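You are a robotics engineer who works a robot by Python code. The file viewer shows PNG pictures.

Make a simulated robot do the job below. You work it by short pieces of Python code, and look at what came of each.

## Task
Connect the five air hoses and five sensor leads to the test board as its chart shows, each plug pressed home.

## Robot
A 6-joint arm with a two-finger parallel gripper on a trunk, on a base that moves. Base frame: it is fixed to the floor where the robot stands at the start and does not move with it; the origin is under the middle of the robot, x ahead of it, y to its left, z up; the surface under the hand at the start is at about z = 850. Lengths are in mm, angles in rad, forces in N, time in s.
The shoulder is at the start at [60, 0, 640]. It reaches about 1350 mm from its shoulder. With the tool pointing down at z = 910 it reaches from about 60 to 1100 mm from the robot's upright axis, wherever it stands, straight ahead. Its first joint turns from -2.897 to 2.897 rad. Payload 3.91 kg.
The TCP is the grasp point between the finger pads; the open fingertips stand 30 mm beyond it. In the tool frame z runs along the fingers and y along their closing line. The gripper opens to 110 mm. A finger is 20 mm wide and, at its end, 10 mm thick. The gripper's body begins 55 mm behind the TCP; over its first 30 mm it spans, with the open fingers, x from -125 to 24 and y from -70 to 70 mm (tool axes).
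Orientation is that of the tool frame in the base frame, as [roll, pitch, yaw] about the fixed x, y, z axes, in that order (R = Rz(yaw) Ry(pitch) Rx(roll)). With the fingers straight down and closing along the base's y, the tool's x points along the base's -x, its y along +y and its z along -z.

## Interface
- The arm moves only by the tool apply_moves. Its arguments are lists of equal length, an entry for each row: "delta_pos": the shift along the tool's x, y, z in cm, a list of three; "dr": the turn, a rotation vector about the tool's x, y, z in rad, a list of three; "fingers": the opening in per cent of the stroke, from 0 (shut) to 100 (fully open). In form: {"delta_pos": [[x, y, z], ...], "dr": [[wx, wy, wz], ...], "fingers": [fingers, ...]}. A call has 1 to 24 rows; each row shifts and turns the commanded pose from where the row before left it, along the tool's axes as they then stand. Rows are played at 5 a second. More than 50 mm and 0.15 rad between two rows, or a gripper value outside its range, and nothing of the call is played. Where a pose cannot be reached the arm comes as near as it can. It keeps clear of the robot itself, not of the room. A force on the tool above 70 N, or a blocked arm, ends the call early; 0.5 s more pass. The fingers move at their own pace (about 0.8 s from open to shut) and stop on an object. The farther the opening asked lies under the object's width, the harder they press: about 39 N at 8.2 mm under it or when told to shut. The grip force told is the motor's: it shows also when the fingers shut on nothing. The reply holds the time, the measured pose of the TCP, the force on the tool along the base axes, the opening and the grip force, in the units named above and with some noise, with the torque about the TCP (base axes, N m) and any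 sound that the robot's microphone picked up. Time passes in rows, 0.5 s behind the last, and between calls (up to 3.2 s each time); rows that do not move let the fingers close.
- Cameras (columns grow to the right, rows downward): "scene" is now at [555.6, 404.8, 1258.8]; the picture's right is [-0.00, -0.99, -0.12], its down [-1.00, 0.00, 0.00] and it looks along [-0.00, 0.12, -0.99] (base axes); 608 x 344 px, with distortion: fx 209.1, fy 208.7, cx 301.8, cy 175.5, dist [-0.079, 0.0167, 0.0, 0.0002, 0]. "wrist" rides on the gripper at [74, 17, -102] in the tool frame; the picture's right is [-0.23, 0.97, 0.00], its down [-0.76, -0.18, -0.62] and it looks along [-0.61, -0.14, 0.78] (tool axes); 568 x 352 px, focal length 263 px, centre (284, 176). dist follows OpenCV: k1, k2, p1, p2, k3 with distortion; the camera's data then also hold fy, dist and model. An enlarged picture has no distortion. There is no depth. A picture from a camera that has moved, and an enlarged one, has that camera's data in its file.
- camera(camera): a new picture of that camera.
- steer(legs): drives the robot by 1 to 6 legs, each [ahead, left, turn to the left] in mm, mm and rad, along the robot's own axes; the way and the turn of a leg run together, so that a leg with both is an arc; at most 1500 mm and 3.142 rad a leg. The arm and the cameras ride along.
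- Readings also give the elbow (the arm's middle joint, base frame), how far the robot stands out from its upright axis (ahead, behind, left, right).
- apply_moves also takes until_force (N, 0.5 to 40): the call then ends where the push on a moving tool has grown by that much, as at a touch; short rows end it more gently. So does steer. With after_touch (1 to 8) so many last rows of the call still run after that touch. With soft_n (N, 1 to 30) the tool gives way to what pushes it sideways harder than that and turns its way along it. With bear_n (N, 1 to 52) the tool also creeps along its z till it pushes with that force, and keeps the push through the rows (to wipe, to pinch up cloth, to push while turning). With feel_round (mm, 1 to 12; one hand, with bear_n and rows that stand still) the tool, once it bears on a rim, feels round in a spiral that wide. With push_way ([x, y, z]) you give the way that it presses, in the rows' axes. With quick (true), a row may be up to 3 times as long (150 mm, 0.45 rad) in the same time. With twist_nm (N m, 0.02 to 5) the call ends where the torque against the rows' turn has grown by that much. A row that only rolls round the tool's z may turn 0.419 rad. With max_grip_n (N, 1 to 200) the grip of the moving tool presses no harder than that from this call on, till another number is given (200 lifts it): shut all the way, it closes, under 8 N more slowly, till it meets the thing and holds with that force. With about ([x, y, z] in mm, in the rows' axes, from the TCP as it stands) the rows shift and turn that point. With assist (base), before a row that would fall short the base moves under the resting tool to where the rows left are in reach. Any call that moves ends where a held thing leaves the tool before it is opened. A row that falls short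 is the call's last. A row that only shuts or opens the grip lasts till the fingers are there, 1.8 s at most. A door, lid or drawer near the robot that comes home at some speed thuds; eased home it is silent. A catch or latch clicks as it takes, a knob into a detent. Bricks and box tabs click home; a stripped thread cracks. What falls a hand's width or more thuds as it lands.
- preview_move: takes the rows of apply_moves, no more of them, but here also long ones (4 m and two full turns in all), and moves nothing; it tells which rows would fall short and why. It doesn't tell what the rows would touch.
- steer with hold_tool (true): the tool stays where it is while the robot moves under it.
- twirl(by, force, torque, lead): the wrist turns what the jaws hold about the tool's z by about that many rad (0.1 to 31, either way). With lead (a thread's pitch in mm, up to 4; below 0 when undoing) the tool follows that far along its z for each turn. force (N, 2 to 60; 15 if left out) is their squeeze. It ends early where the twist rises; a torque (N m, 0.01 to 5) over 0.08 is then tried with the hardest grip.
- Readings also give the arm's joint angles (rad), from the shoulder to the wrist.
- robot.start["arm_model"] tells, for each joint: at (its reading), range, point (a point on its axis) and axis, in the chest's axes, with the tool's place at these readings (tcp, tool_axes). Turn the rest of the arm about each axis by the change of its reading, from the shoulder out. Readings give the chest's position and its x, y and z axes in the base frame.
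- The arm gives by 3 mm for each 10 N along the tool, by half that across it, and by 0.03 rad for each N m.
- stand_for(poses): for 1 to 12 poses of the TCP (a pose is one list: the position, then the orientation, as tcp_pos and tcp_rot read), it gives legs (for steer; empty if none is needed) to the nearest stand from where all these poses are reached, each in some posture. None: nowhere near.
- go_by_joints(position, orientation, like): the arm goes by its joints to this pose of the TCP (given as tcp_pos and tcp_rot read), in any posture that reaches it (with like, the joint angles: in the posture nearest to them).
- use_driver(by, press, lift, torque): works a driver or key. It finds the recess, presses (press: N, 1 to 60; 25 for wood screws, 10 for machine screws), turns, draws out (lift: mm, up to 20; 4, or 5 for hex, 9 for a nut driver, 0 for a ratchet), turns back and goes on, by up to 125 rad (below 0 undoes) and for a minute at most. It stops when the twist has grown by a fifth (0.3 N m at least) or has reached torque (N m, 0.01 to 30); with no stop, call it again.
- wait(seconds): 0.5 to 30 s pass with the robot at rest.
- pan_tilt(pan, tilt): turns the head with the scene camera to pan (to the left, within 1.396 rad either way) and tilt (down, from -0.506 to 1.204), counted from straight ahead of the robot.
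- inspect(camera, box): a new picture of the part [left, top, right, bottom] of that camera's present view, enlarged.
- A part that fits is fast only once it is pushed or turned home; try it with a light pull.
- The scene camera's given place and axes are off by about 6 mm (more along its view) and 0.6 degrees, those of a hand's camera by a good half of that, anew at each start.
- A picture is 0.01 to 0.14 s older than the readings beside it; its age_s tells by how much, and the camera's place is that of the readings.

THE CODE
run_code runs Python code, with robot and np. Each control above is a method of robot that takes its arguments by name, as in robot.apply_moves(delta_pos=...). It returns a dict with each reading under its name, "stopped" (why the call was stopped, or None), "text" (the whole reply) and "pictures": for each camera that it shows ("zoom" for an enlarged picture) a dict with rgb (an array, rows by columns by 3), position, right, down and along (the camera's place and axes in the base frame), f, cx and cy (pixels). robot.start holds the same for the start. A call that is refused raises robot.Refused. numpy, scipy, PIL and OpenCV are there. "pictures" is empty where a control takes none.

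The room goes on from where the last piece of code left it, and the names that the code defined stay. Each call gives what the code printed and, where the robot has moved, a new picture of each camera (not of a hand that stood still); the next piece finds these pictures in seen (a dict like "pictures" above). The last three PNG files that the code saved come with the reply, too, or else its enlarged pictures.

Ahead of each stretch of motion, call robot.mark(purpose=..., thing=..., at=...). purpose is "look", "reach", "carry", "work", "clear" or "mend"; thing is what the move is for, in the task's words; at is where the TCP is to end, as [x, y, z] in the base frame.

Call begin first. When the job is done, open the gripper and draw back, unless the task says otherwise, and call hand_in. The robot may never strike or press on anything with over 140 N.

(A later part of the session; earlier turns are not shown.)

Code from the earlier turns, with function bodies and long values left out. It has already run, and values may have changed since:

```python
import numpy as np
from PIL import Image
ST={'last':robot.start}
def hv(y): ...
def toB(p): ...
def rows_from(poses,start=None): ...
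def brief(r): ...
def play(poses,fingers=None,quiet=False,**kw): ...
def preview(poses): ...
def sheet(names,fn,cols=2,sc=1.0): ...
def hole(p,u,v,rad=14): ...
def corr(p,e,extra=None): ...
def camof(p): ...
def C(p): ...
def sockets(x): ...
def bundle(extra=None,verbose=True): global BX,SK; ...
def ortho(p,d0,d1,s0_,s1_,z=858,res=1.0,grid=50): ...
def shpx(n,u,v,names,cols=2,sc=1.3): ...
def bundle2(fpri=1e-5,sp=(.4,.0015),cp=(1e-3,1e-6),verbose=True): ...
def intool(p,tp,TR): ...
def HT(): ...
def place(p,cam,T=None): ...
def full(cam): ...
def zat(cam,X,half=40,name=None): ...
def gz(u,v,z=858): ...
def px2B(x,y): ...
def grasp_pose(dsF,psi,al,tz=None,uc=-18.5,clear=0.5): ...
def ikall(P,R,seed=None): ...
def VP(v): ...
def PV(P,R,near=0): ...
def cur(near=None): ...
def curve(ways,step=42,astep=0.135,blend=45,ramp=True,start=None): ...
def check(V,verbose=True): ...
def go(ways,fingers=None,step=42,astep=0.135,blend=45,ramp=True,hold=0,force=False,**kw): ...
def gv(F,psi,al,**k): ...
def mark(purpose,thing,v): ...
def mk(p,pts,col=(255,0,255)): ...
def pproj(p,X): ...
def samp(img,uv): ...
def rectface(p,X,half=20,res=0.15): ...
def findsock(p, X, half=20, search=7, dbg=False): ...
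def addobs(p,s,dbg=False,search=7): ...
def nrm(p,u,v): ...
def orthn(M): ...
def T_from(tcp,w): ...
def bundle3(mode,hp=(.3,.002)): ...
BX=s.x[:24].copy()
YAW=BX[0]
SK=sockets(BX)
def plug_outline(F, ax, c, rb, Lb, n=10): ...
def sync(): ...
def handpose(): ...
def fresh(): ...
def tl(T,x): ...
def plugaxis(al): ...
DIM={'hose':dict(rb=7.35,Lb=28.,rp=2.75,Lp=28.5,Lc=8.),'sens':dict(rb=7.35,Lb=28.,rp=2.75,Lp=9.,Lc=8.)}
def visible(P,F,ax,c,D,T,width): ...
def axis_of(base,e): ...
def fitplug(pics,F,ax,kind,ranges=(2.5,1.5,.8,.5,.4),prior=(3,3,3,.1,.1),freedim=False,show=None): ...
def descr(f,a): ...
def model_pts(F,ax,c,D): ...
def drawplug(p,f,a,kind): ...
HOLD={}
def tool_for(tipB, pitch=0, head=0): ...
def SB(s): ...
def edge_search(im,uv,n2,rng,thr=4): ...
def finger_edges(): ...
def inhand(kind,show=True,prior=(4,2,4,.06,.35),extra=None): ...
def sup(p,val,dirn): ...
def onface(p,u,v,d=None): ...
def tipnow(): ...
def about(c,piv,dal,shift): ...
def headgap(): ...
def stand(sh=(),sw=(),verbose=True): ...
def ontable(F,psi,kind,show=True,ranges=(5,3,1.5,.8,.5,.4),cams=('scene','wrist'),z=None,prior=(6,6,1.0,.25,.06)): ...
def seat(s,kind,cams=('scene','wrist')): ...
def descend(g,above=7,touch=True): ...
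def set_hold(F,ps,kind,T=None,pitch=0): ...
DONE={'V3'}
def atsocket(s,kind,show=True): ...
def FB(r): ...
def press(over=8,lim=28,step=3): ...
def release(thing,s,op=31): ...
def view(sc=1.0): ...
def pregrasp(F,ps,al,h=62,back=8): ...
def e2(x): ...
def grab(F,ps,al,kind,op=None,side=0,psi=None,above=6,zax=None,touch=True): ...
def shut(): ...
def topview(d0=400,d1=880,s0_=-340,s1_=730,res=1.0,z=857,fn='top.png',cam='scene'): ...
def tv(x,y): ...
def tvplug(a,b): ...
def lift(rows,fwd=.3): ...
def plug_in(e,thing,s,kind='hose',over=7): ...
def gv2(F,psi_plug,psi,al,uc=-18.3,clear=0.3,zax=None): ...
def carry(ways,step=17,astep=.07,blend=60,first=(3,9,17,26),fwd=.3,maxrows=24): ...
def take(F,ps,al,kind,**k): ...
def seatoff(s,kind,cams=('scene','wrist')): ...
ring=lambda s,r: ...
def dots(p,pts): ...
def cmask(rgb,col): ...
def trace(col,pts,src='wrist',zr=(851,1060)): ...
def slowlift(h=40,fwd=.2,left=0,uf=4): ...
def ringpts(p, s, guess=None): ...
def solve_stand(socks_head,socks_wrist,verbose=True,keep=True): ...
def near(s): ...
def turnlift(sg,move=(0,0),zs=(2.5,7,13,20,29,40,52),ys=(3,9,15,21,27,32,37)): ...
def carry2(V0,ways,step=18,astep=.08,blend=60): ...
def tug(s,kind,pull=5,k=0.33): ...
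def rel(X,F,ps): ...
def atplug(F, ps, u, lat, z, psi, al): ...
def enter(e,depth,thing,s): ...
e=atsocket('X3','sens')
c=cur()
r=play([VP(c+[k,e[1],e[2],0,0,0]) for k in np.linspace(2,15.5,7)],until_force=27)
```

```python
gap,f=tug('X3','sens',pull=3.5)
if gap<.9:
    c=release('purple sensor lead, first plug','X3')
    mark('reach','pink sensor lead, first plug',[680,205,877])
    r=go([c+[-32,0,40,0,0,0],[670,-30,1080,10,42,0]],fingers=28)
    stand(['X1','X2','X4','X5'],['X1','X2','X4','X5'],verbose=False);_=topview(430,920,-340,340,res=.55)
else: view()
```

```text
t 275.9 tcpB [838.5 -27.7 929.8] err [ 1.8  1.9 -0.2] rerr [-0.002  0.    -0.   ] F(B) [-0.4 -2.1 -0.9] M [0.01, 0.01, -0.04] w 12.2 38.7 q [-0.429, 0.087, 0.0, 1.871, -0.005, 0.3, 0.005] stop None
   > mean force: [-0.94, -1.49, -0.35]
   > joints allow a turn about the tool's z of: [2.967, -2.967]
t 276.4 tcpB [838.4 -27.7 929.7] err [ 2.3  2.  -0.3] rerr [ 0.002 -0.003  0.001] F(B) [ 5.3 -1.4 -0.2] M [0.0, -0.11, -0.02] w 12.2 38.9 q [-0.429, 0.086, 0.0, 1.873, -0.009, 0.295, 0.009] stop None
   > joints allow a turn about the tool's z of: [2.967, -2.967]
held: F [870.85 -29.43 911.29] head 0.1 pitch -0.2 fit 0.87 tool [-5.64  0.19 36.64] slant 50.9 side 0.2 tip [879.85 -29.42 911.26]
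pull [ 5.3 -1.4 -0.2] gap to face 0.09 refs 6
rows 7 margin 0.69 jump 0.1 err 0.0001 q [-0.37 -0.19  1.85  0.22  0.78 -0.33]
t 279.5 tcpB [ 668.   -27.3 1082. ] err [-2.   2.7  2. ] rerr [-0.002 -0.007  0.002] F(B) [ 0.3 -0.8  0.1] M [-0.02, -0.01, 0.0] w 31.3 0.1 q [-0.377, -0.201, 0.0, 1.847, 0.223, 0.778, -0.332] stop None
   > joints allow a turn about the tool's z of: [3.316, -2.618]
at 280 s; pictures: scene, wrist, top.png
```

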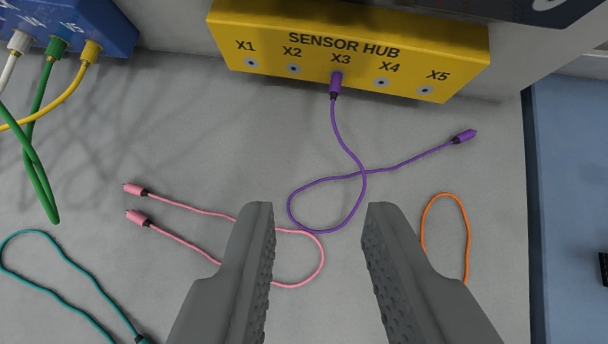

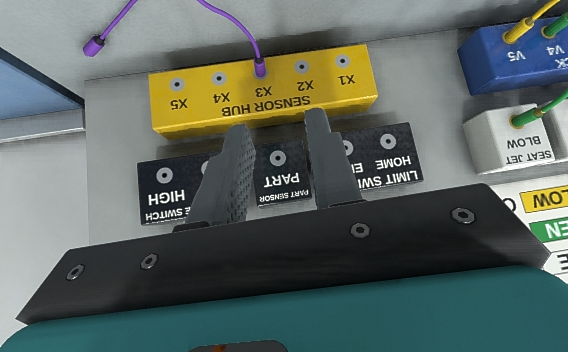

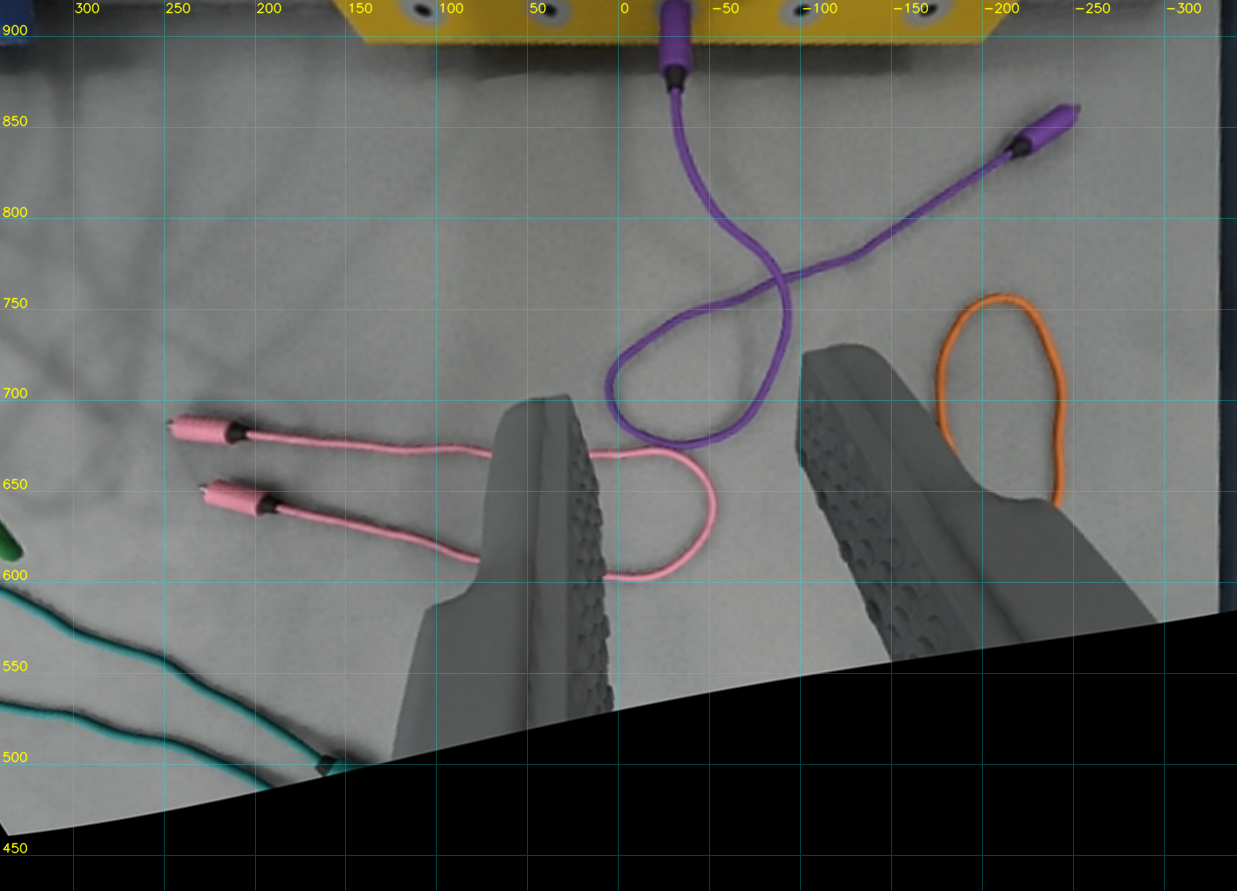

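```python
F,ps=tvplug((178,429),(226,432));print(F,ps)
sync();g,pre=pregrasp(F,ps,51,h=58);mark('reach','pink sensor lead, first plug',g)
r=go([pre],fingers=25)
stand(verbose=False);F,ps,gd=ontable(F,ps,'sens');assert gd>.8
take(F,ps,51,'sens')
v=tool_for(SB('X4')+[-9,0,0]);mark('carry','pink sensor lead, first plug to X4',v+[18,0,0,0,0,0])
V0=turnlift(-1,move=(30,-10));assert check(V0);r=play([VP(x) for x in V0]);ST['psi']=V0[-1][3]
if not r['stopped']: stand(verbose=False);_=inhand('sens')
```

```text
[684.05 242.1 ] 86.4236656250027
rows 12 margin 0.64 jump 0.18 err 0.0 q [-0.54  0.09  1.87  0.96  1.2  -1.78]
t 282.5 tcpB [679.8 204.1 934.1] err [-1.7  2.7 -0.2] rerr [-0.003 -0.002  0.002] F(B) [ 0.1 -0.3  0.4] M [-0.02, 0.0, 0.0] w 27.3 0.0 q [-0.545, 0.079, 0.0, 1.876, 0.963, 1.201, -1.777] stop None
   > joints allow a turn about the tool's z of: [4.712, -1.222]
on table: F [684.41 239.01 858.49] head 83.1 pitch 0.1 fit 0.98 views 2
rows 4 margin 0.61 jump 0.04 err 0.0 q [-0.55  0.1   1.96  1.01  1.1  -1.83]
t 285.2 tcpB [683.1 202.6 876.6] err [ 2.6 -3.8  3.8] rerr [ 0.005 -0.004  0.002] F(B) [-0.1  1.8  2.2] M [0.05, 0.09, -0.05] w 27.4 0.2 q [-0.548, 0.099, 0.0, 1.962, 1.021, 1.093, -1.845] stop stopped in row 4: the force on the tool changed by as much as was asked; the commanded pose now lies on the row's line, as far along as the tool got
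   > joints allow a turn about the tool's z of: [4.712, -1.047]
   > stopped in row 4: the force on the tool changed by as much as was asked; the commanded pose now lies on the row's line, as far along as the tool got
down at [682.1 204.9 876.9  83.1  51.2  -0.1] aim [680.5 206.4 876.3  83.1  51.    0. ]
t 285.7 tcpB [682.6 203.2 876.7] err [-0.5  0.7  0.1] rerr [-0.003  0.011 -0.   ] F(B) [-0.6 -0.2  1.9] M [0.02, 0.01, 0.03] w 12.1 39.2 q [-0.548, 0.099, 0.0, 1.96, 1.011, 1.093, -1.838] stop None
   > mean force: [-1.35, -0.1, 2.65]
   > joints allow a turn about the tool's z of: [4.712, -1.047]
held: F [686.18 238.17 858.83] head 82.3 pitch 0.3 fit 0.98 tool [-7.52 -0.09 38.32] slant 50.4 side -0.8 tip [687.39 247.09 858.89]
rows 7 margin 0.55 jump 0.12 err 0.0 q [-0.62 -0.02  2.    0.94  0.59 -1.27]
t 287.6 tcpB [710.6 193.  926.9] err [-1.3 -1.  -2.3] rerr [-0.003 -0.003  0.002] F(B) [ 0.3 -0.5  0.6] M [-0.07, -0.01, 0.01] w 12.2 39.4 q [-0.62, -0.023, 0.0, 2.002, 0.949, 0.59, -1.276] stop None
   > joints allow a turn about the tool's z of: [4.189, -1.745]
held: F [734.83 217.87 910.28] head 46.0 pitch 8.6 fit 0.9 tool [-8.3   0.06 37.04] slant 42.4 side -0.1 tip [741.02 224.27 911.62]
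at 288 s; pictures: scene, wrist, sh.png
```

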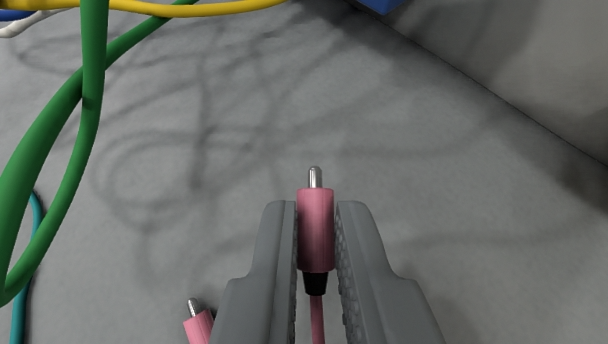

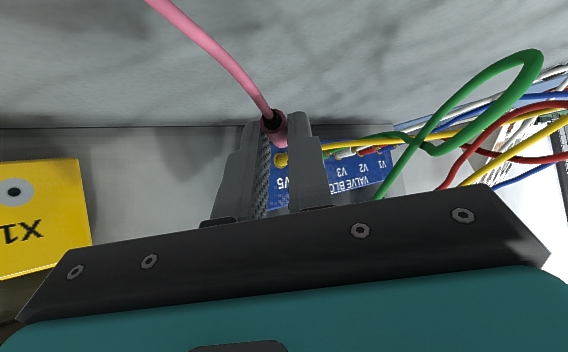

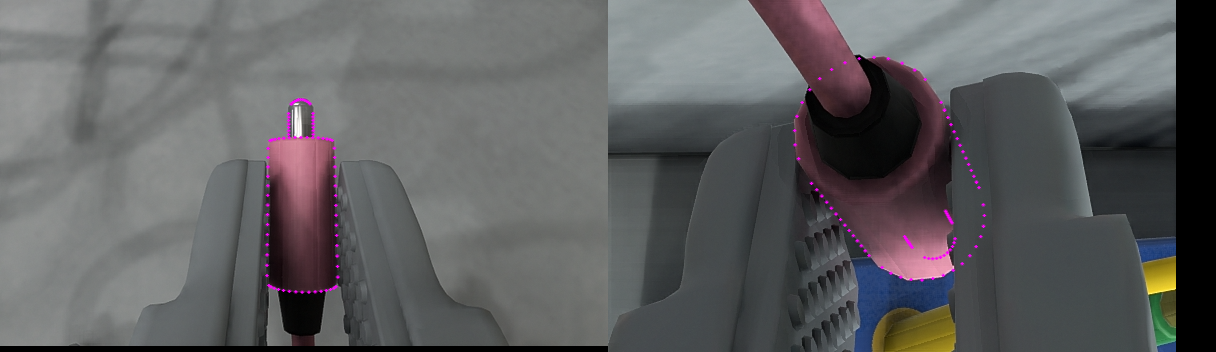

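```python
import inspect as _insp
names=[k for k,v in globals().items() if callable(v) and getattr(v,'__module__',None) in (None,'__main__',globals().get('__name__')) and not k.startswith('_')]
print(names)
print(cur(), HOLD)
```

```text
['show', 'camR', 'K_of', 'D_of', 'ray', 'onz', 'proj', 'tri', 'zoom', 'chest', 'fk', 'ik', 'margin', 'pose', 'hv', 'Bp', 'toB', 'RB', 'rows_from', 'line', 'brief', 'play', 'preview', 'sheet', 'hole', 'corr', 'camof', 'C', 'sockets', 'bundle', 'ortho', 'shpx', 'bundle2', 'intool', 'handpose', 'HT', 'place', 'full', 'zat', 'gz', 'px2B', 'grasp_pose', 'ikall', 'VP', 'PV', 'cur', 'curve', 'check', 'go', 'gv', 'mark', 'mk', 'pproj', 'samp', 'rectface', 'findsock', 'addobs', 'nrm', 'orthn', 'T_from', 'bundle3', 'plug_outline', 'sync', 'gv2', 'fresh', 'tl', 'plugaxis', 'model_pts', 'visible', 'axis_of', 'fitplug', 'descr', 'drawplug', 'inhand', 'tool_for', 'SB', 'at', 'edge_search', 'finger_edges', 'solve_stand', 'sup', 'onface', 'tipnow', 'about', 'headgap', 'stand', 'ontable', 'seat', 'descend', 'set_hold', 'near', 'atsocket', 'FB', 'enter', 'press', 'tug', 'release', 'view', 'pregrasp', 'e2', 'grab', 'shut', 'topview', 'tv', 'tvplug', 'lift', 'plug_in', 'carry', 'take', 'seatoff', 'ring', 'dots', 'cmask', 'trace', 'slowlift', 'ringpts', 'turnlift', 'carry2', 'rel', 'atplug']
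[711.9231032  193.99524007 929.24813571  46.03625694  50.75812906   0.01899797] {'F': array([-8.2956737 ,  0.06123251, 37.03790754]), 'a': array([-0.73787359, -0.00178043,  0.67493658]), 'kind': 'sens', 'fit': np.float64(0.9032258064516129)}
at 288 s; pictures: none, as the robot has not moved
```

```python
print(DIM,BX,DONE)
a=robot.camera(camera='scene')['pictures']['scene']['rgb'];b=robot.camera(camera='wrist')['pictures']['wrist']['rgb']
sheet([a,b],'sh.png',2)
```

```text
{'hose': {'rb': 7.38, 'Lb': 28.0, 'rp': 3.0, 'Lp': 30.0, 'Lc': 8.0}, 'sens': {'rb': 6.9, 'Lb': 28.0, 'rp': 2.6, 'Lp': 9.0, 'Lc': 8.0}} [   0.43223415  870.93986225  911.10266448 1031.22284364  543.54740214  487.3750124   431.2657384   375.18601415  319.09578386   82.68144369   26.51598273
  -29.65205089  -85.83779921 -141.9666406   579.78750625  523.60735653  434.47556605  378.4096598   291.09243075  118.66926615   62.51676384  -24.73949336
 -112.01932809 -168.17932296] {'BACK', 'OUT', 'V1', 'BLOW', 'OPEN', 'V3', 'V4', 'V5', 'V2', 'SHUT', 'X3'}
at 288 s; pictures: sh.png
```

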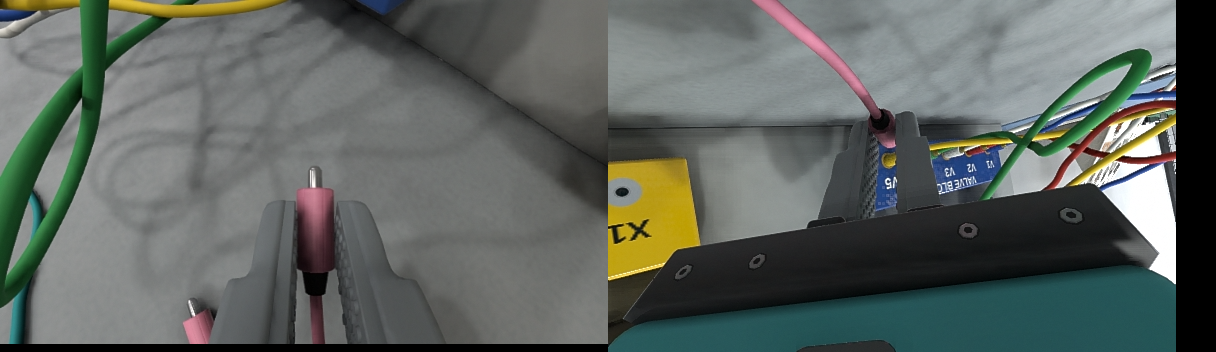

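```python
v=tool_for(SB('X4')+[-9,0,0],pitch=1.0);print(v.round(1))
mark('carry','pink sensor lead, first plug, to X4',v)
r=go([[765,150,950,32,49,0],[785,0,955,6,45,0],[795,-80,945,0,v[4],0],v],step=19,astep=.08,blend=50)
e=atsocket('X4','sens')
```

```text
[821.4 -86.  932.1   0.1  43.4   0. ]
rows 19 margin 0.58 jump 0.1 err 0.0001 q [-0.33  0.09  1.83  0.15  0.47 -0.21]
t 291.9 tcpB [819.9 -84.5 931.6] err [-1.6  1.4 -0.5] rerr [-0.005 -0.001  0.002] F(B) [ 0.3 -0.1 -0.6] M [-0.03, 0.0, 0.01] w 12.2 39.6 q [-0.335, 0.08, 0.0, 1.838, 0.161, 0.468, -0.213] stop None
   > joints allow a turn about the tool's z of: [3.142, -2.793]
stand: dT [ 1.51 -1.73  0.54] sd [0.08 0.09 0.11] head [-2.9  -1.25  0.22] edges 30 [('sX4', 72, 0.06), ('sX5', 72, 0.06), ('sX3', 53, 0.08), ('sX2', 46, 0.05), ('wX5', 72, 0.06), ('wX3', 52, 0.08), ('wX2', 72, 0.06), ('wX1', 38, 0.08)]
held: F [852.37 -86.09 911.15] head 0.4 pitch 1.3 fit 0.85 tool [-8.25  0.14 36.96] slant 42.1 side 0.1 tip [861.37 -86.03 911.36]
to go [ 9.57  0.19 -0.26] head gap [  17.  1010.4]
at 292 s; pictures: scene, wrist, sh.png
```

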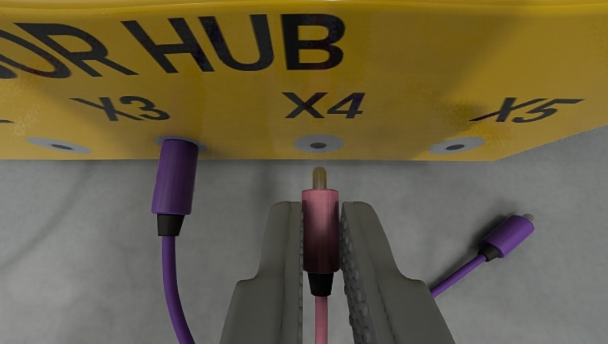

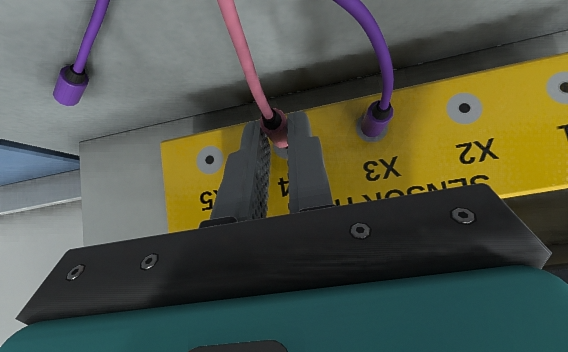

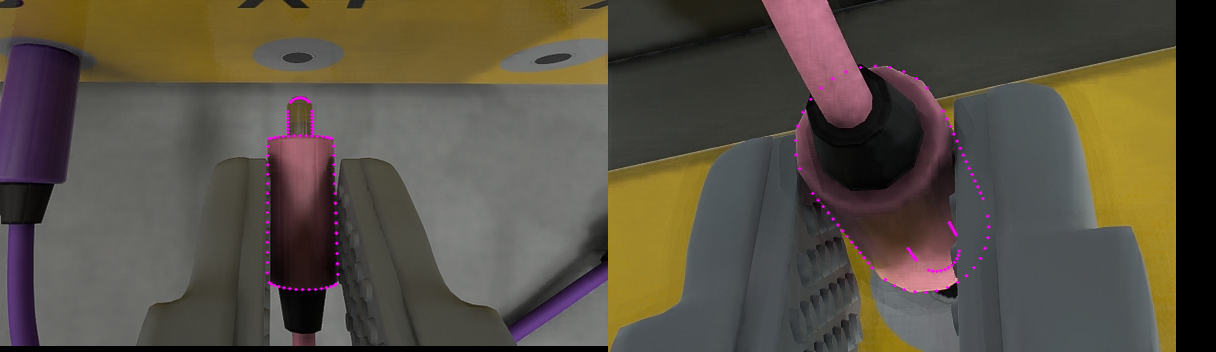

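```python
sync();c=cur();piv=np.array([0.6,0,28.1])
mark('work','pink plug into X4',about(c,piv,5,np.array([e[0]+9,e[1],e[2]])))
V=[c+[k,e[1],e[2],0,0,0] for k in np.linspace(2,e[0]+3.5,6)]
V+=[about(c,piv,da,np.array([e[0]+k,e[1],e[2]])) for da,k in [(1,4.6),(2,5.7),(3,6.9),(4,8.2),(4.7,9.8),(5,11.7),(5,13.6),(5,15.3)]]
r=play([VP(v) for v in V],until_force=27)
print(r['text'][-300:])
stand(near('X4')[1:4],near('X4')[1:],verbose=False);ims=inhand('sens');print('gap',BX[1]-toB(tl(HT(),HOLD['F']))[0],headgap())
```

```text
t 294.9 tcpB [838.6 -85.1 929.3] err [-5.5  1.2 -1. ] rerr [0.001 0.022 0.003] F(B) [-23.5   5.4  -0.4] M [-0.16, 0.55, 0.17] w 12.2 39.5 q [-0.337, 0.103, 0.0, 1.84, 0.204, 0.384, -0.251] stop None
   > joints allow a turn about the tool's z of: [3.316, -2.793]
   > heard: snap
ints allow a turn about the tool's z of: [3.316, -2.793]
robot x, y, heading: [1.3, 1.8, -0.003]
stands out: [834.0, 305.0, 314.0, 305.0]
chest position: [61.6, 0.3, 638.8]
chest axes: [[1.0, 0.0001, -0.0017], [-0.0001, 1.0, -0.0005], [0.0017, 0.0005, 1.0]]
head pan, tilt: [0.007, 0.541]
heard: snap
held: F [870.44 -85.74 910.73] head 0.6 pitch 6.6 fit 0.79 tool [-8.42  0.28 36.58] slant 40.6 side 0.5 tip [879.38 -85.63 911.76]
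gap 0.498514924989081 (np.float64(5.161869968913834), np.float64(1009.5176880176664))
at 295 s; pictures: scene, wrist, sh.png
```

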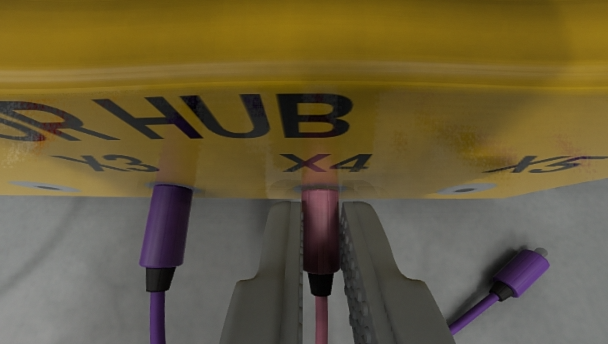

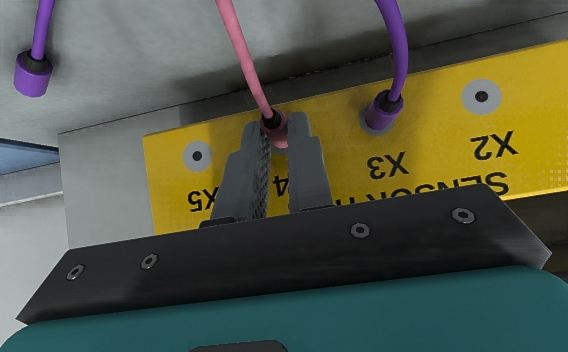

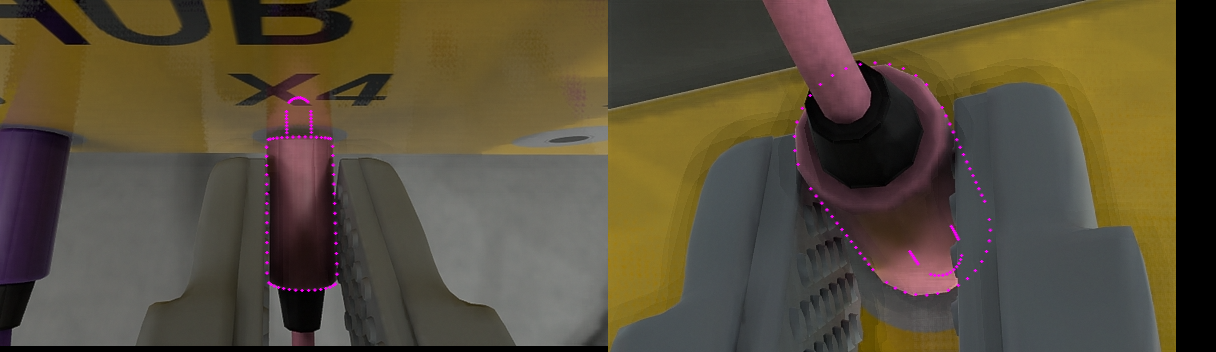

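```python
gap,f=tug('X4','sens',pull=3.5)
sheet([ST['seatim'],full('scene')['rgb']],'sh.png',2)
```

```text
t 295.8 tcpB [838.2 -84.9 928.8] err [ 3.   0.5 -1.5] rerr [0.001 0.008 0.002] F(B) [-0.1  2.6  0.3] M [0.01, 0.1, 0.11] w 12.2 39.0 q [-0.337, 0.096, 0.0, 1.85, 0.208, 0.365, -0.255] stop None
   > mean force: [-2.63, 2.94, 0.46]
   > joints allow a turn about the tool's z of: [3.316, -2.793]
t 296.3 tcpB [836.6 -84.3 928.4] err [ 2.   1.1 -1.9] rerr [0.006 0.004 0.004] F(B) [ 4.4  2.5 -0.9] M [0.05, 0.01, 0.1] w 12.2 39.7 q [-0.339, 0.094, 0.0, 1.852, 0.206, 0.36, -0.253] stop None
   > joints allow a turn about the tool's z of: [3.316, -2.793]
held: F [870.34 -85.71 910.67] head 0.4 pitch 7.4 fit 0.87 tool [-8.43  0.26 36.6 ] slant 40.7 side 0.5 tip [879.27 -85.64 911.84]
pull [ 4.4  2.5 -0.9] gap to face 0.6 refs 4
at 296 s; pictures: scene, wrist, sh.png
```

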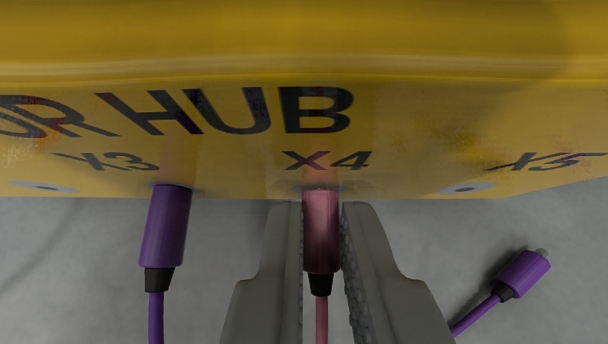

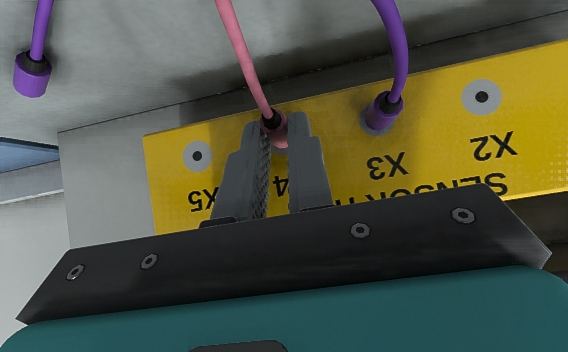

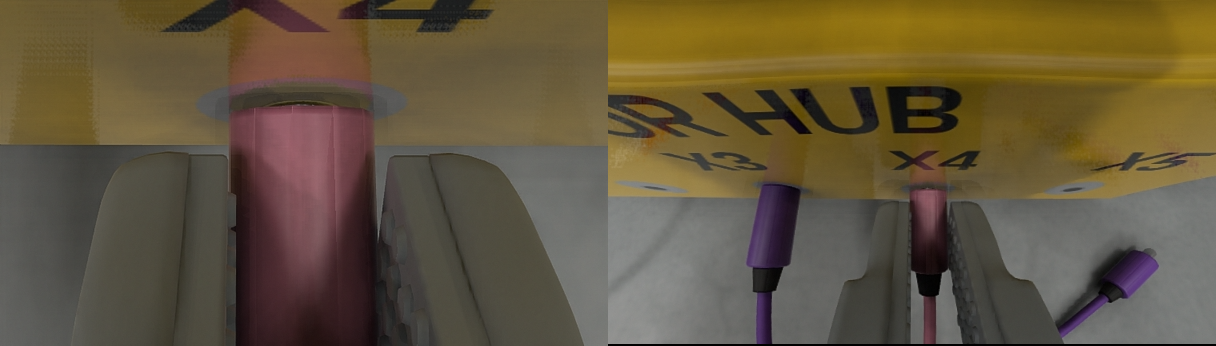

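```python
c=release('pink plug in X4','X4')
stand(near('X4')[1:4],near('X4')[1:],verbose=False)
f,a,d,gd=fitplug([zat('scene',SK['X4']-hv(YAW)*10,24),zat('wrist',SK['X4']-hv(YAW)*18,20)],SK['X4'],hv(YAW),'sens',prior=(3,3,3,.2,.2))
print(descr(f,a),gd, SB('X4'))
i1=zat('scene',SK['X4']-hv(YAW)*6,16);i2=zat('scene',SK['X3']-hv(YAW)*6,16);i3=zat('wrist',SK['X4']-hv(YAW)*14,20);i4=zat('wrist',SK['X3']-hv(YAW)*14,20)
sheet([i1['rgb'],i2['rgb'],drawplug(i3,f,a,'sens'),i4['rgb']],'sh.png',2)
```

```text
F [870.31 -85.73 910.73] head 0.3 pitch 6.5 0.963302752293578 [870.93986225 -85.83779921 911.10266448]
at 297 s; pictures: scene, wrist, sh.png
```

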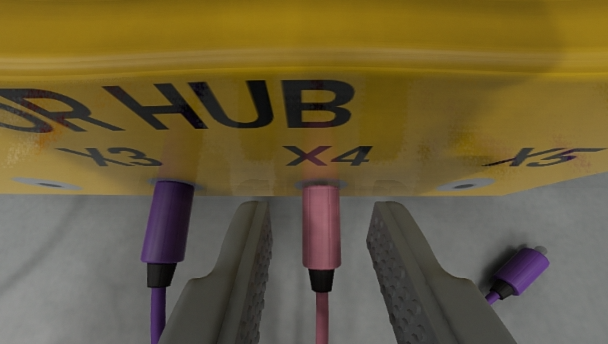

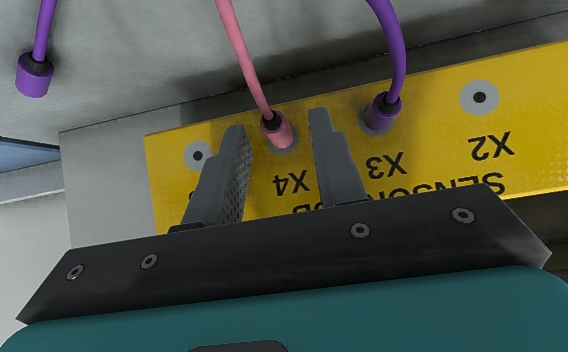

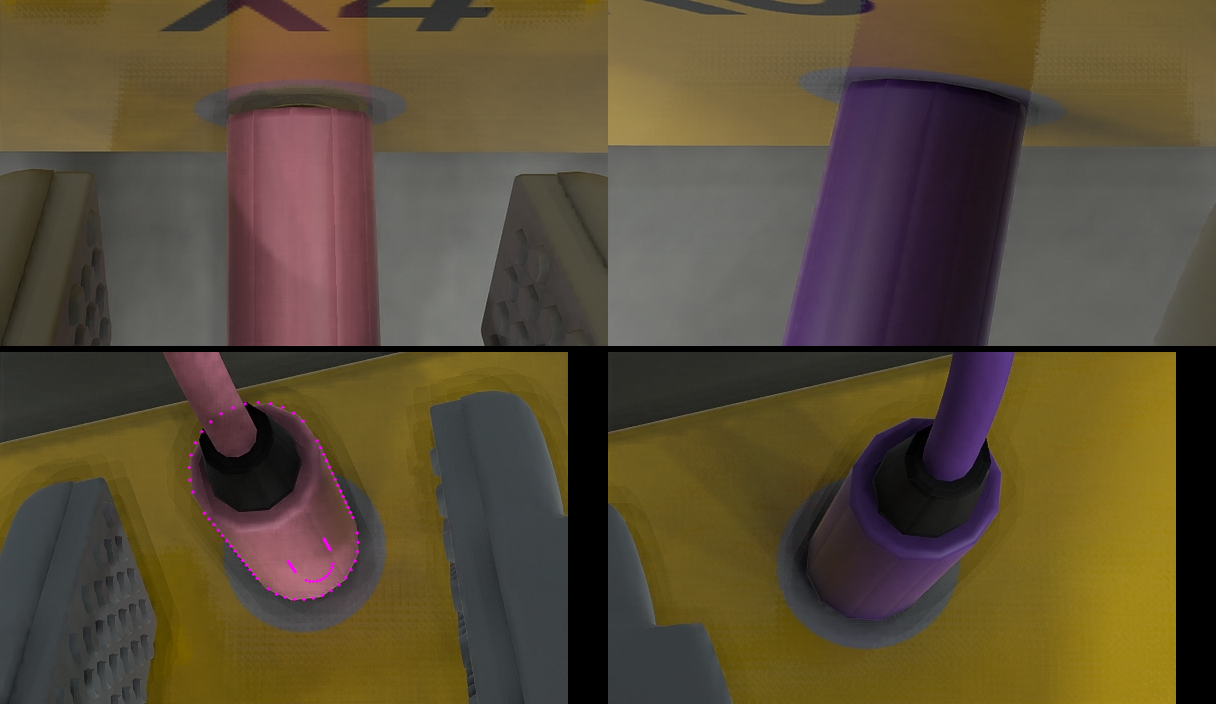

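```python
HOLD['Fw']=f.copy();sync();c=cur();print(c.round(1))
T=HT();Ft=T[1].T@(f-T[0]);at_=T[1].T@a;print(Ft,at_)
piv=Ft-at_*12.6
c2=about(c,piv,55-c[4],np.array([0,0,0.]));c2[1]+=Ft[1]
mark('mend','pink plug in X4: level it and press it flush',c2)
V=[c+(c2-c)*t for t in (.45,.85,1)]
print(check(V))
r=play([VP(v) for v in V]+[VP(c2)],[26,22,20,0])
stand(near('X4')[1:4],near('X4')[1:],verbose=False)
T=HT();HOLD['F']=T[1].T@(f-T[0]);HOLD['a']=T[1].T@a
ims=inhand('sens');print(headgap())
```

```text
[836.  -85.7 929.1  -0.   48.2   0.2]
[-9.12629031 -0.09215391 37.83617496] [-0.74593604  0.00646778  0.66598618]
rows 3 margin 0.65 jump 0.09 err 0.0001 q [-0.33  0.08  1.91  0.41  0.21 -0.46]
True
t 298.8 tcpB [832.9 -84.2 926.5] err [-0.9  1.6  0.1] rerr [ 0.001 -0.    -0.   ] F(B) [-0.5  0.6  0.3] M [0.01, 0.01, 0.02] w 12.5 39.2 q [-0.335, 0.077, 0.0, 1.915, 0.41, 0.206, -0.457] stop None
   > joints allow a turn about the tool's z of: [3.491, -2.618]
held: F [870.15 -85.6  910.85] head -0.2 pitch 6.2 fit 0.95 tool [-7.88 -0.03 38.73] slant 48.9 side -0.3 tip [879.1  -85.63 911.82]
(np.float64(20.419782999582935), np.float64(1009.7431153727338))
at 299 s; pictures: scene, wrist, sh.png
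```

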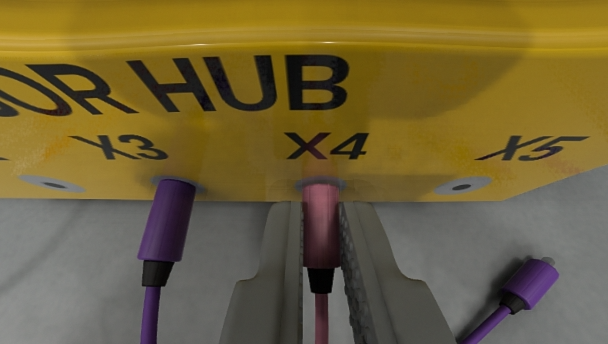

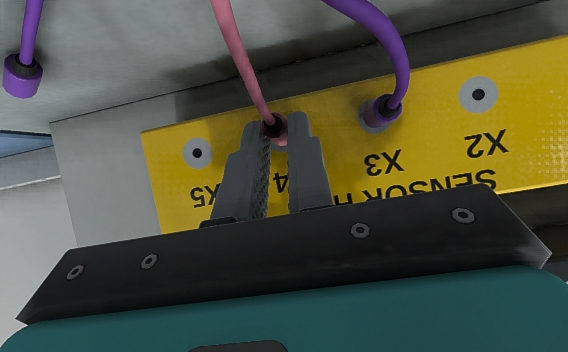

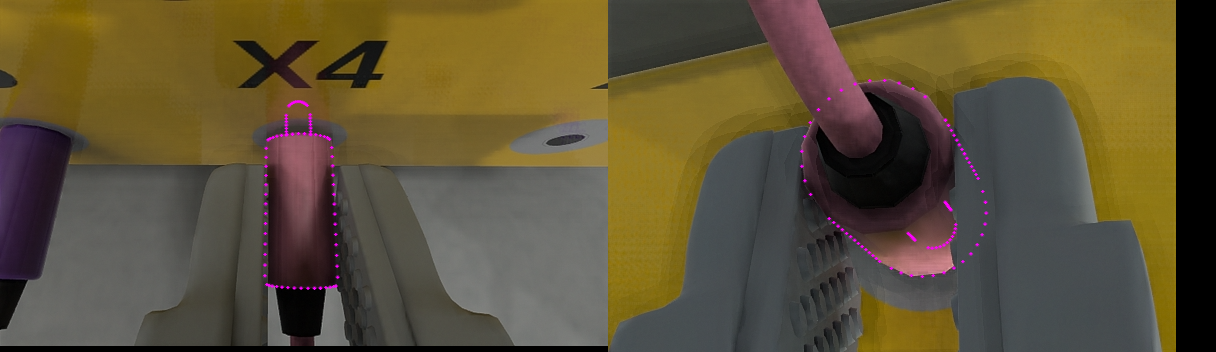

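```python
c=cur();piv=HOLD['F'].copy()
mark('work','pink plug in X4: level and press home',about(c,piv,-6.5,np.array([1,0,0.3])))
V=[about(c,piv,da,np.array([k,0,z])) for da,k,z in [(-1.5,.8,.1),(-3,1.6,.25),(-4.5,2.4,.4),(-5.7,3.4,.5),(-6,4.6,.5),(-6,5.8,.5)]]
r=play([VP(v) for v in V],until_force=26)
stand(near('X4')[1:4],near('X4')[1:],verbose=False);ims=inhand('sens',show=False);print('gap',BX[1]-toB(tl(HT(),HOLD['F']))[0],headgap())
sheet(ims+[zat('scene',SK['X4']-hv(YAW)*6,16)['rgb']],'sh.png',2)
```

```text
t 300.4 tcpB [835.3 -84.5 930.1] err [-6.1  1.3 -0.5] rerr [-0.001  0.004  0.   ] F(B) [-16.5   1.1  -1.8] M [-0.08, 0.29, 0.09] w 12.5 38.8 q [-0.339, 0.094, 0.0, 1.852, 0.22, 0.351, -0.265] stop None
   > joints allow a turn about the tool's z of: [3.316, -2.793]
held: F [870.76 -85.77 911.23] head -0.4 pitch -0.4 fit 0.94 tool [-7.68 -0.14 38.76] slant 49.2 side -0.5 tip [879.76 -85.83 911.16]
gap 0.18149559902406054 (np.float64(8.64444428118577), np.float64(1011.8547467648458))
at 300 s; pictures: scene, wrist, sh.png
```

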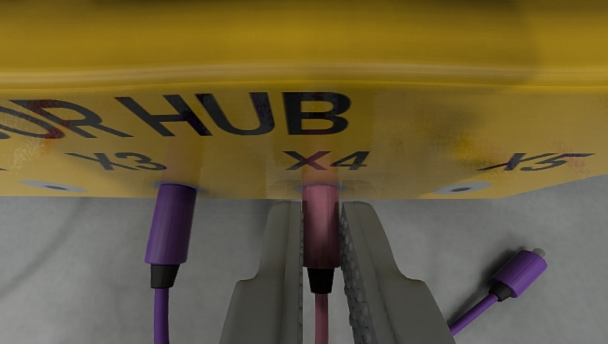

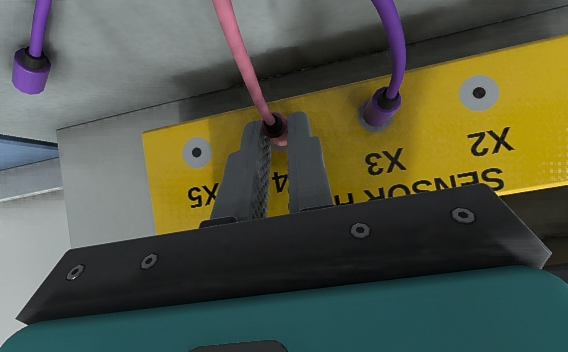

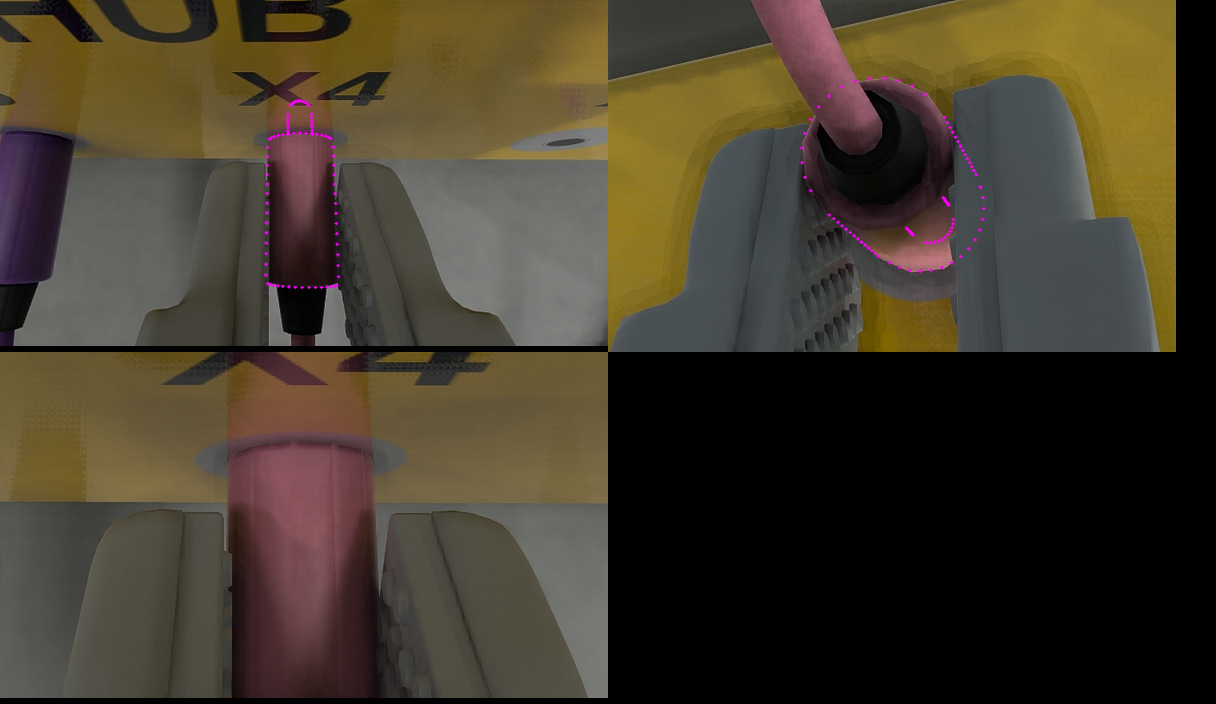

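```python
gap,f=tug('X4','sens',pull=3.5);im0=ST['seatim']
assert gap<0.5 and f[0]>1
c=release('pink plug in X4','X4')
g,pre=pregrasp(np.array([483,132]),-120,50,h=105)
print(g.round(1),pre.round(1))
mark('reach','teal sensor lead, first plug',g)
r=go([c+[-32,0,40,0,0,0],[700,-30,1040,-35,48,0],[560,110,1030,-95,48,0],pre],fingers=28,step=40)
stand(verbose=False)
im=topview(400,800,-200,500,res=1.0)
sheet([im0],'sh.png',1)
```

```text
t 301.2 tcpB [835.3 -84.9 930.3] err [ 0.5  0.7 -0.1] rerr [ 0.002 -0.011 -0.003] F(B) [3.7 1.9 4.8] M [0.18, -0.22, 0.05] w 12.5 38.3 q [-0.339, 0.089, 0.0, 1.862, 0.227, 0.332, -0.278] stop None
   > mean force: [1.42, 3.01, 4.27]
   > joints allow a turn about the tool's z of: [3.316, -2.618]
held: F [870.69 -85.77 911.16] head -0.4 pitch 0.5 fit 0.92 tool [-7.7  -0.14 38.74] slant 49.1 side -0.6 tip [879.69 -85.83 911.24]
pull [3.7 1.9 4.8] gap to face 0.25 refs 5
[ 499.3  160.2  876.6 -120.    50.     0. ] [ 503.3  167.2  981.6 -120.    50.     0. ]
rows 18 margin -0.04 jump 0.41 err 0.0001 q [-0.99  0.06  1.8  -0.42  2.05  2.61]
Traceback (most recent call last):
  File "code114", line 7, in <module>
    r=go([c+[-32,0,40,0,0,0],[700,-30,1040,-35,48,0],[560,110,1030,-95,48,0],pre],fingers=28,step=40)
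  File "code18", line 39, in go
    if not check(V) and not force: raise RuntimeError('path check failed')
                                   ^^^^^^^^^^^^^^^^^^^^^^^^^^^^^^^^^^^^^^^
RuntimeError: path check failed
at 302 s; pictures: scene, wrist, 1812_zoom.png, 1814_zoom.png, 1816_zoom.png
```

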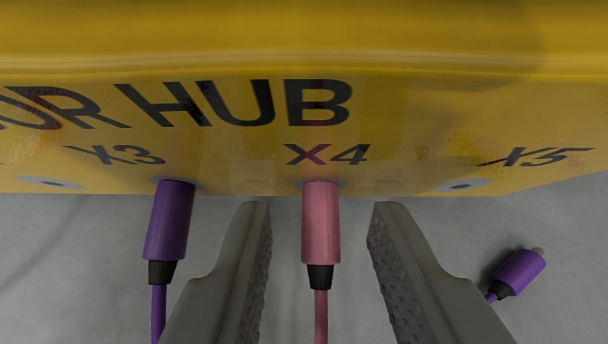

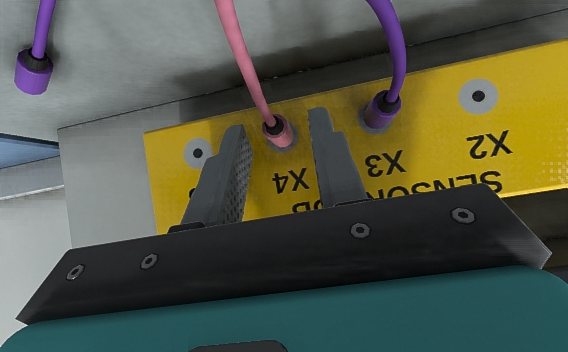

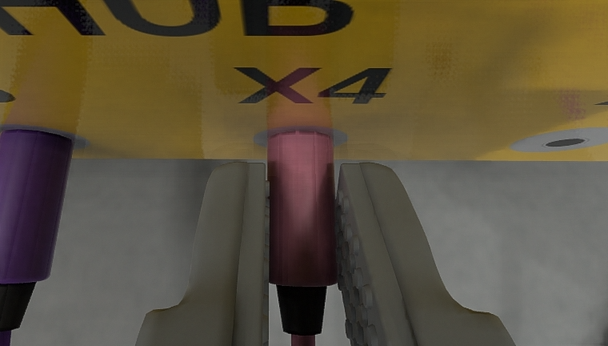

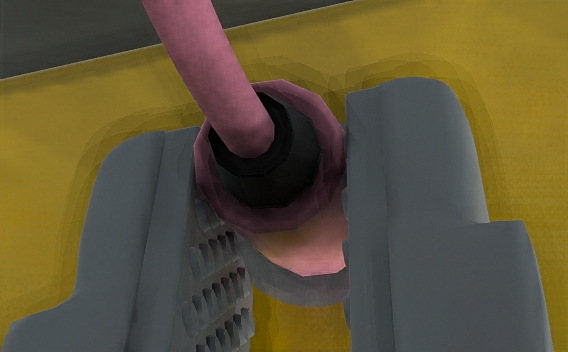

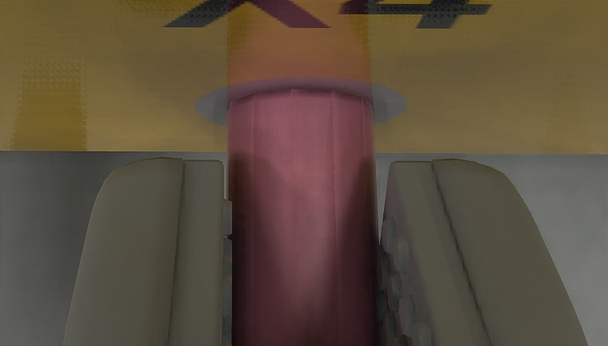

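```python
am=robot.start['arm_model'];print([ (j['range']) for j in am['joints']] if 'joints' in am else am)
c=cur()
for al in (50,48,45,40):
  for h in (0,40,58,105):
    g,pre=pregrasp(np.array([483,132]),-120,al,h=h)
    print(al,h,end=' ');check(curve([c+[-32,0,40,0,0,0],[700,-30,1040,-35,45,0],[560,110,1030,-95,40,0],pre],40,.135,45,True))
Image.fromarray(full('scene')['rgb'][:8,:8]).save('sh.png')
```

```text
{'at': [-0.79604, -0.0192, 0.0, 1.30638, 0.0, 1.85267, 0.79639], 'range': [[-2.86234, 2.86234], [-1.46608, 2.05949], [0.0, 0.0], [0.03491, 2.56563], [-2.86234, 2.86234], [-2.00713, 2.00713], [-3.00197, 3.00197]], 'point': [[-1.1, -0.7, -149.3], [-1.4, -0.9, 0.7], [-4.2, -3.5, 178.5], [21.6, 23.2, 594.3], [129.9, 134.0, 688.1], [379.6, 389.1, 793.2], [379.8, 389.3, 723.2]], 'axis': [[0.0023, 0.0013, -1.0], [-0.7146, 0.6996, -0.0007], [0.0, 0.0, 0.0], [-0.7146, 0.6996, -0.0007], [0.671, 0.6856, 0.2823], [-0.7146, 0.6996, -0.0007], [0.0036, 0.0026, -1.0]], 'slides': [False, False, False, False, False, False, False], 'tcp': [380.3, 389.7, 588.2], 'tool_axes': [[-1.0, 0.0003, -0.0036], [0.0003, 1.0, 0.0026], [0.0036, 0.0026, -1.0]]}
50 0 rows 19 margin 0.13 jump 0.39 err 0.0001 q [-0.99  0.12  1.94 -0.39  1.87  2.69]
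50 40 rows 19 margin 0.07 jump 0.38 err 0.0001 q [-0.99  0.09  1.89 -0.4   1.94  2.66]
50 58 rows 19 margin 0.04 jump 0.38 err 0.0001 q [-0.99  0.08  1.87 -0.4   1.97  2.65]
50 105 rows 19 margin -0.04 jump 0.38 err 0.0001 q [-0.99  0.06  1.8  -0.42  2.05  2.61]
48 0 rows 19 margin 0.16 jump 0.39 err 0.0001 q [-0.99  0.11  1.94 -0.37  1.85  2.69]
48 40 rows 19 margin 0.09 jump 0.38 err 0.0001 q [-0.99  0.08  1.89 -0.38  1.92  2.66]
48 58 rows 19 margin 0.06 jump 0.38 err 0.0001 q [-0.99  0.07  1.87 -0.39  1.95  2.65]
48 105 rows 19 margin -0.02 jump 0.38 err 0.0001 q [-0.99  0.05  1.8  -0.4   2.03  2.61]
45 0 rows 19 margin 0.19 jump 0.39 err 0.0001 q [-0.98  0.09  1.94 -0.36  1.81  2.69]
45 40 rows 19 margin 0.12 jump 0.38 err 0.0001 q [-0.98  0.07  1.89 -0.36  1.88  2.66]
45 58 rows 19 margin 0.09 jump 0.38 err 0.0001 q [-0.98  0.06  1.87 -0.37  1.91  2.65]
45 105 rows 19 margin 0.01 jump 0.38 err 0.0001 q [-0.98  0.04  1.8  -0.38  1.99  2.61]
40 0 rows 19 margin 0.21 jump 0.39 err 0.0001 q [-0.97  0.06  1.95 -0.32  1.75  2.68]
40 40 rows 19 margin 0.18 jump 0.38 err 0.0001 q [-0.97  0.04  1.9  -0.33  1.82  2.65]
40 58 rows 18 margin 0.15 jump 0.39 err 0.0001 q [-0.97  0.03  1.88 -0.33  1.85  2.64]
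40 105 rows 18 margin 0.07 jump 0.39 err 0.0001 q [-0.97  0.01  1.81 -0.34  1.93  2.61]
at 302 s; pictures: sh.png
```

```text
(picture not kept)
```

```python
g,pre=pregrasp(np.array([483,132]),-120,44,h=80)
mark('reach','teal sensor lead, first plug',g)
r=go([c+[-32,0,40,0,0,0],[700,-30,1030,-35,45,0],[540,100,1010,-95,42,0],pre],fingers=28,step=40)
stand(verbose=False)
im=topview(380,800,-200,500,res=1.0)
```

```text
rows 18 margin 0.07 jump 0.39 err 0.0001 q [-0.98  0.04  1.84 -0.37  1.94  2.63]
t 306.5 tcpB [506.6 155.5 963.4] err [  4.  -10.5   5.3] rerr [-0.053  0.002 -0.044] F(B) [ 0.1 -0.5 -0.6] M [-0.01, -0.01, -0.01] w 30.3 0.0 q [-0.976, 0.023, 0.0, 1.848, -0.417, 1.915, 2.564] stop None
   > out of reach, approached as far as the arm can: row 17 (row 17: the arm would meet the robot's body; short by 4.0 mm and 0.017 rad)
   > joints allow a turn about the tool's z of: [0.0, -5.061]
at 307 s; pictures: scene, wrist, top.png
```

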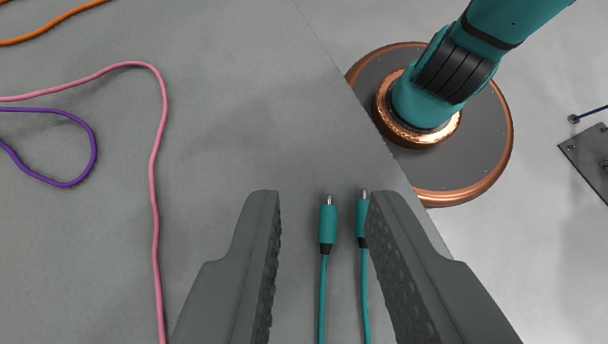

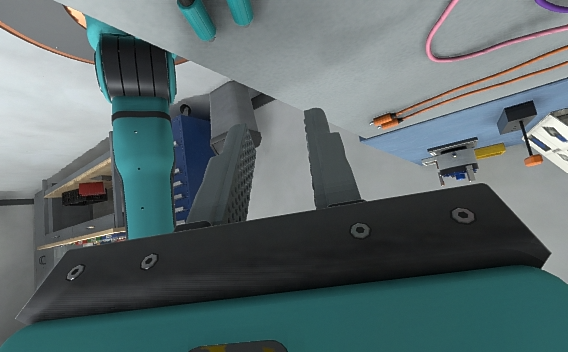

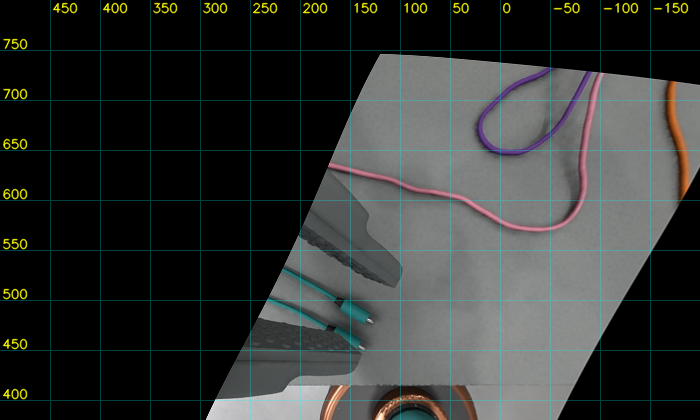

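```python
sync();print(cur())
F,ps,gd=ontable(np.array([483,132]),-120,'sens')
print(F,ps)
def pv(V,start=None):
    dp,dr=rows_from([VP(v) for v in V]);r=robot.preview_move(delta_pos=dp,dr=dr,fingers=[28.]*len(dp));return r['text']
for al in (52,50,48,46):
    g=gv2(F,ps,ps,al);V=curve([g+[0,0,6,0,0,0],g],24,.135,45,True);print(al,g.round(1),len(V),pv(V)[:400])
```

```text
[ 504.95781228  155.65489731  963.50947431 -115.98727822   43.9251934     0.44059462]
on table: F [481.91 133.96 857.98] head -121.5 pitch 0.6 fit 0.95 views 1
[481.90794773 133.96198941 857.98250263] -121.4948796525039
52 [ 499.2  162.1  876.  -121.5   52.     0. ] 6 would fall short: row 1, 2, 3, 4, 5 (row 1: the arm would meet the robot's body; short by 4.0 mm and 0.0 rad; no clear posture reaches the last pose from here; it does with the base 0.0 mm ahead and 100.0 to the left; it does with the tool turned by [0.192, 0.087, -0.14] rad about the base axes; with assist the robot looks for a place from which the rows are in reach)
50 [ 498.9  161.8  876.6 -121.5   50.     0. ] 6 would fall short: row 2, 3, 4, 5 (row 2: the arm would meet the robot's body; short by 19.0 mm and 0.035 rad; no clear posture reaches the last pose from here; it does with the base 0.0 mm ahead and 100.0 to the left; it does with the tool turned by [0.192, 0.105, -0.14] rad about the base axes; with assist the robot looks for a place from which the rows are in reach)
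48 [ 498.7  161.4  877.1 -121.5   48.     0. ] 6 would fall short: row 2, 3, 4, 5 (row 2: the arm would meet the robot's body; short by 9.0 mm and 0.017 rad; no clear posture reaches the last pose from here; it does with the base 0.0 mm ahead and 100.0 to the left; it does with the tool turned by [0.192, 0.105, -0.14] rad about the base axes; with assist the robot looks for a place from which the rows are in reach)
46 [ 498.5  161.   877.6 -121.5   46.     0. ] 5 every row is in reach
at 307 s; pictures: scene, wrist, sh.png
```

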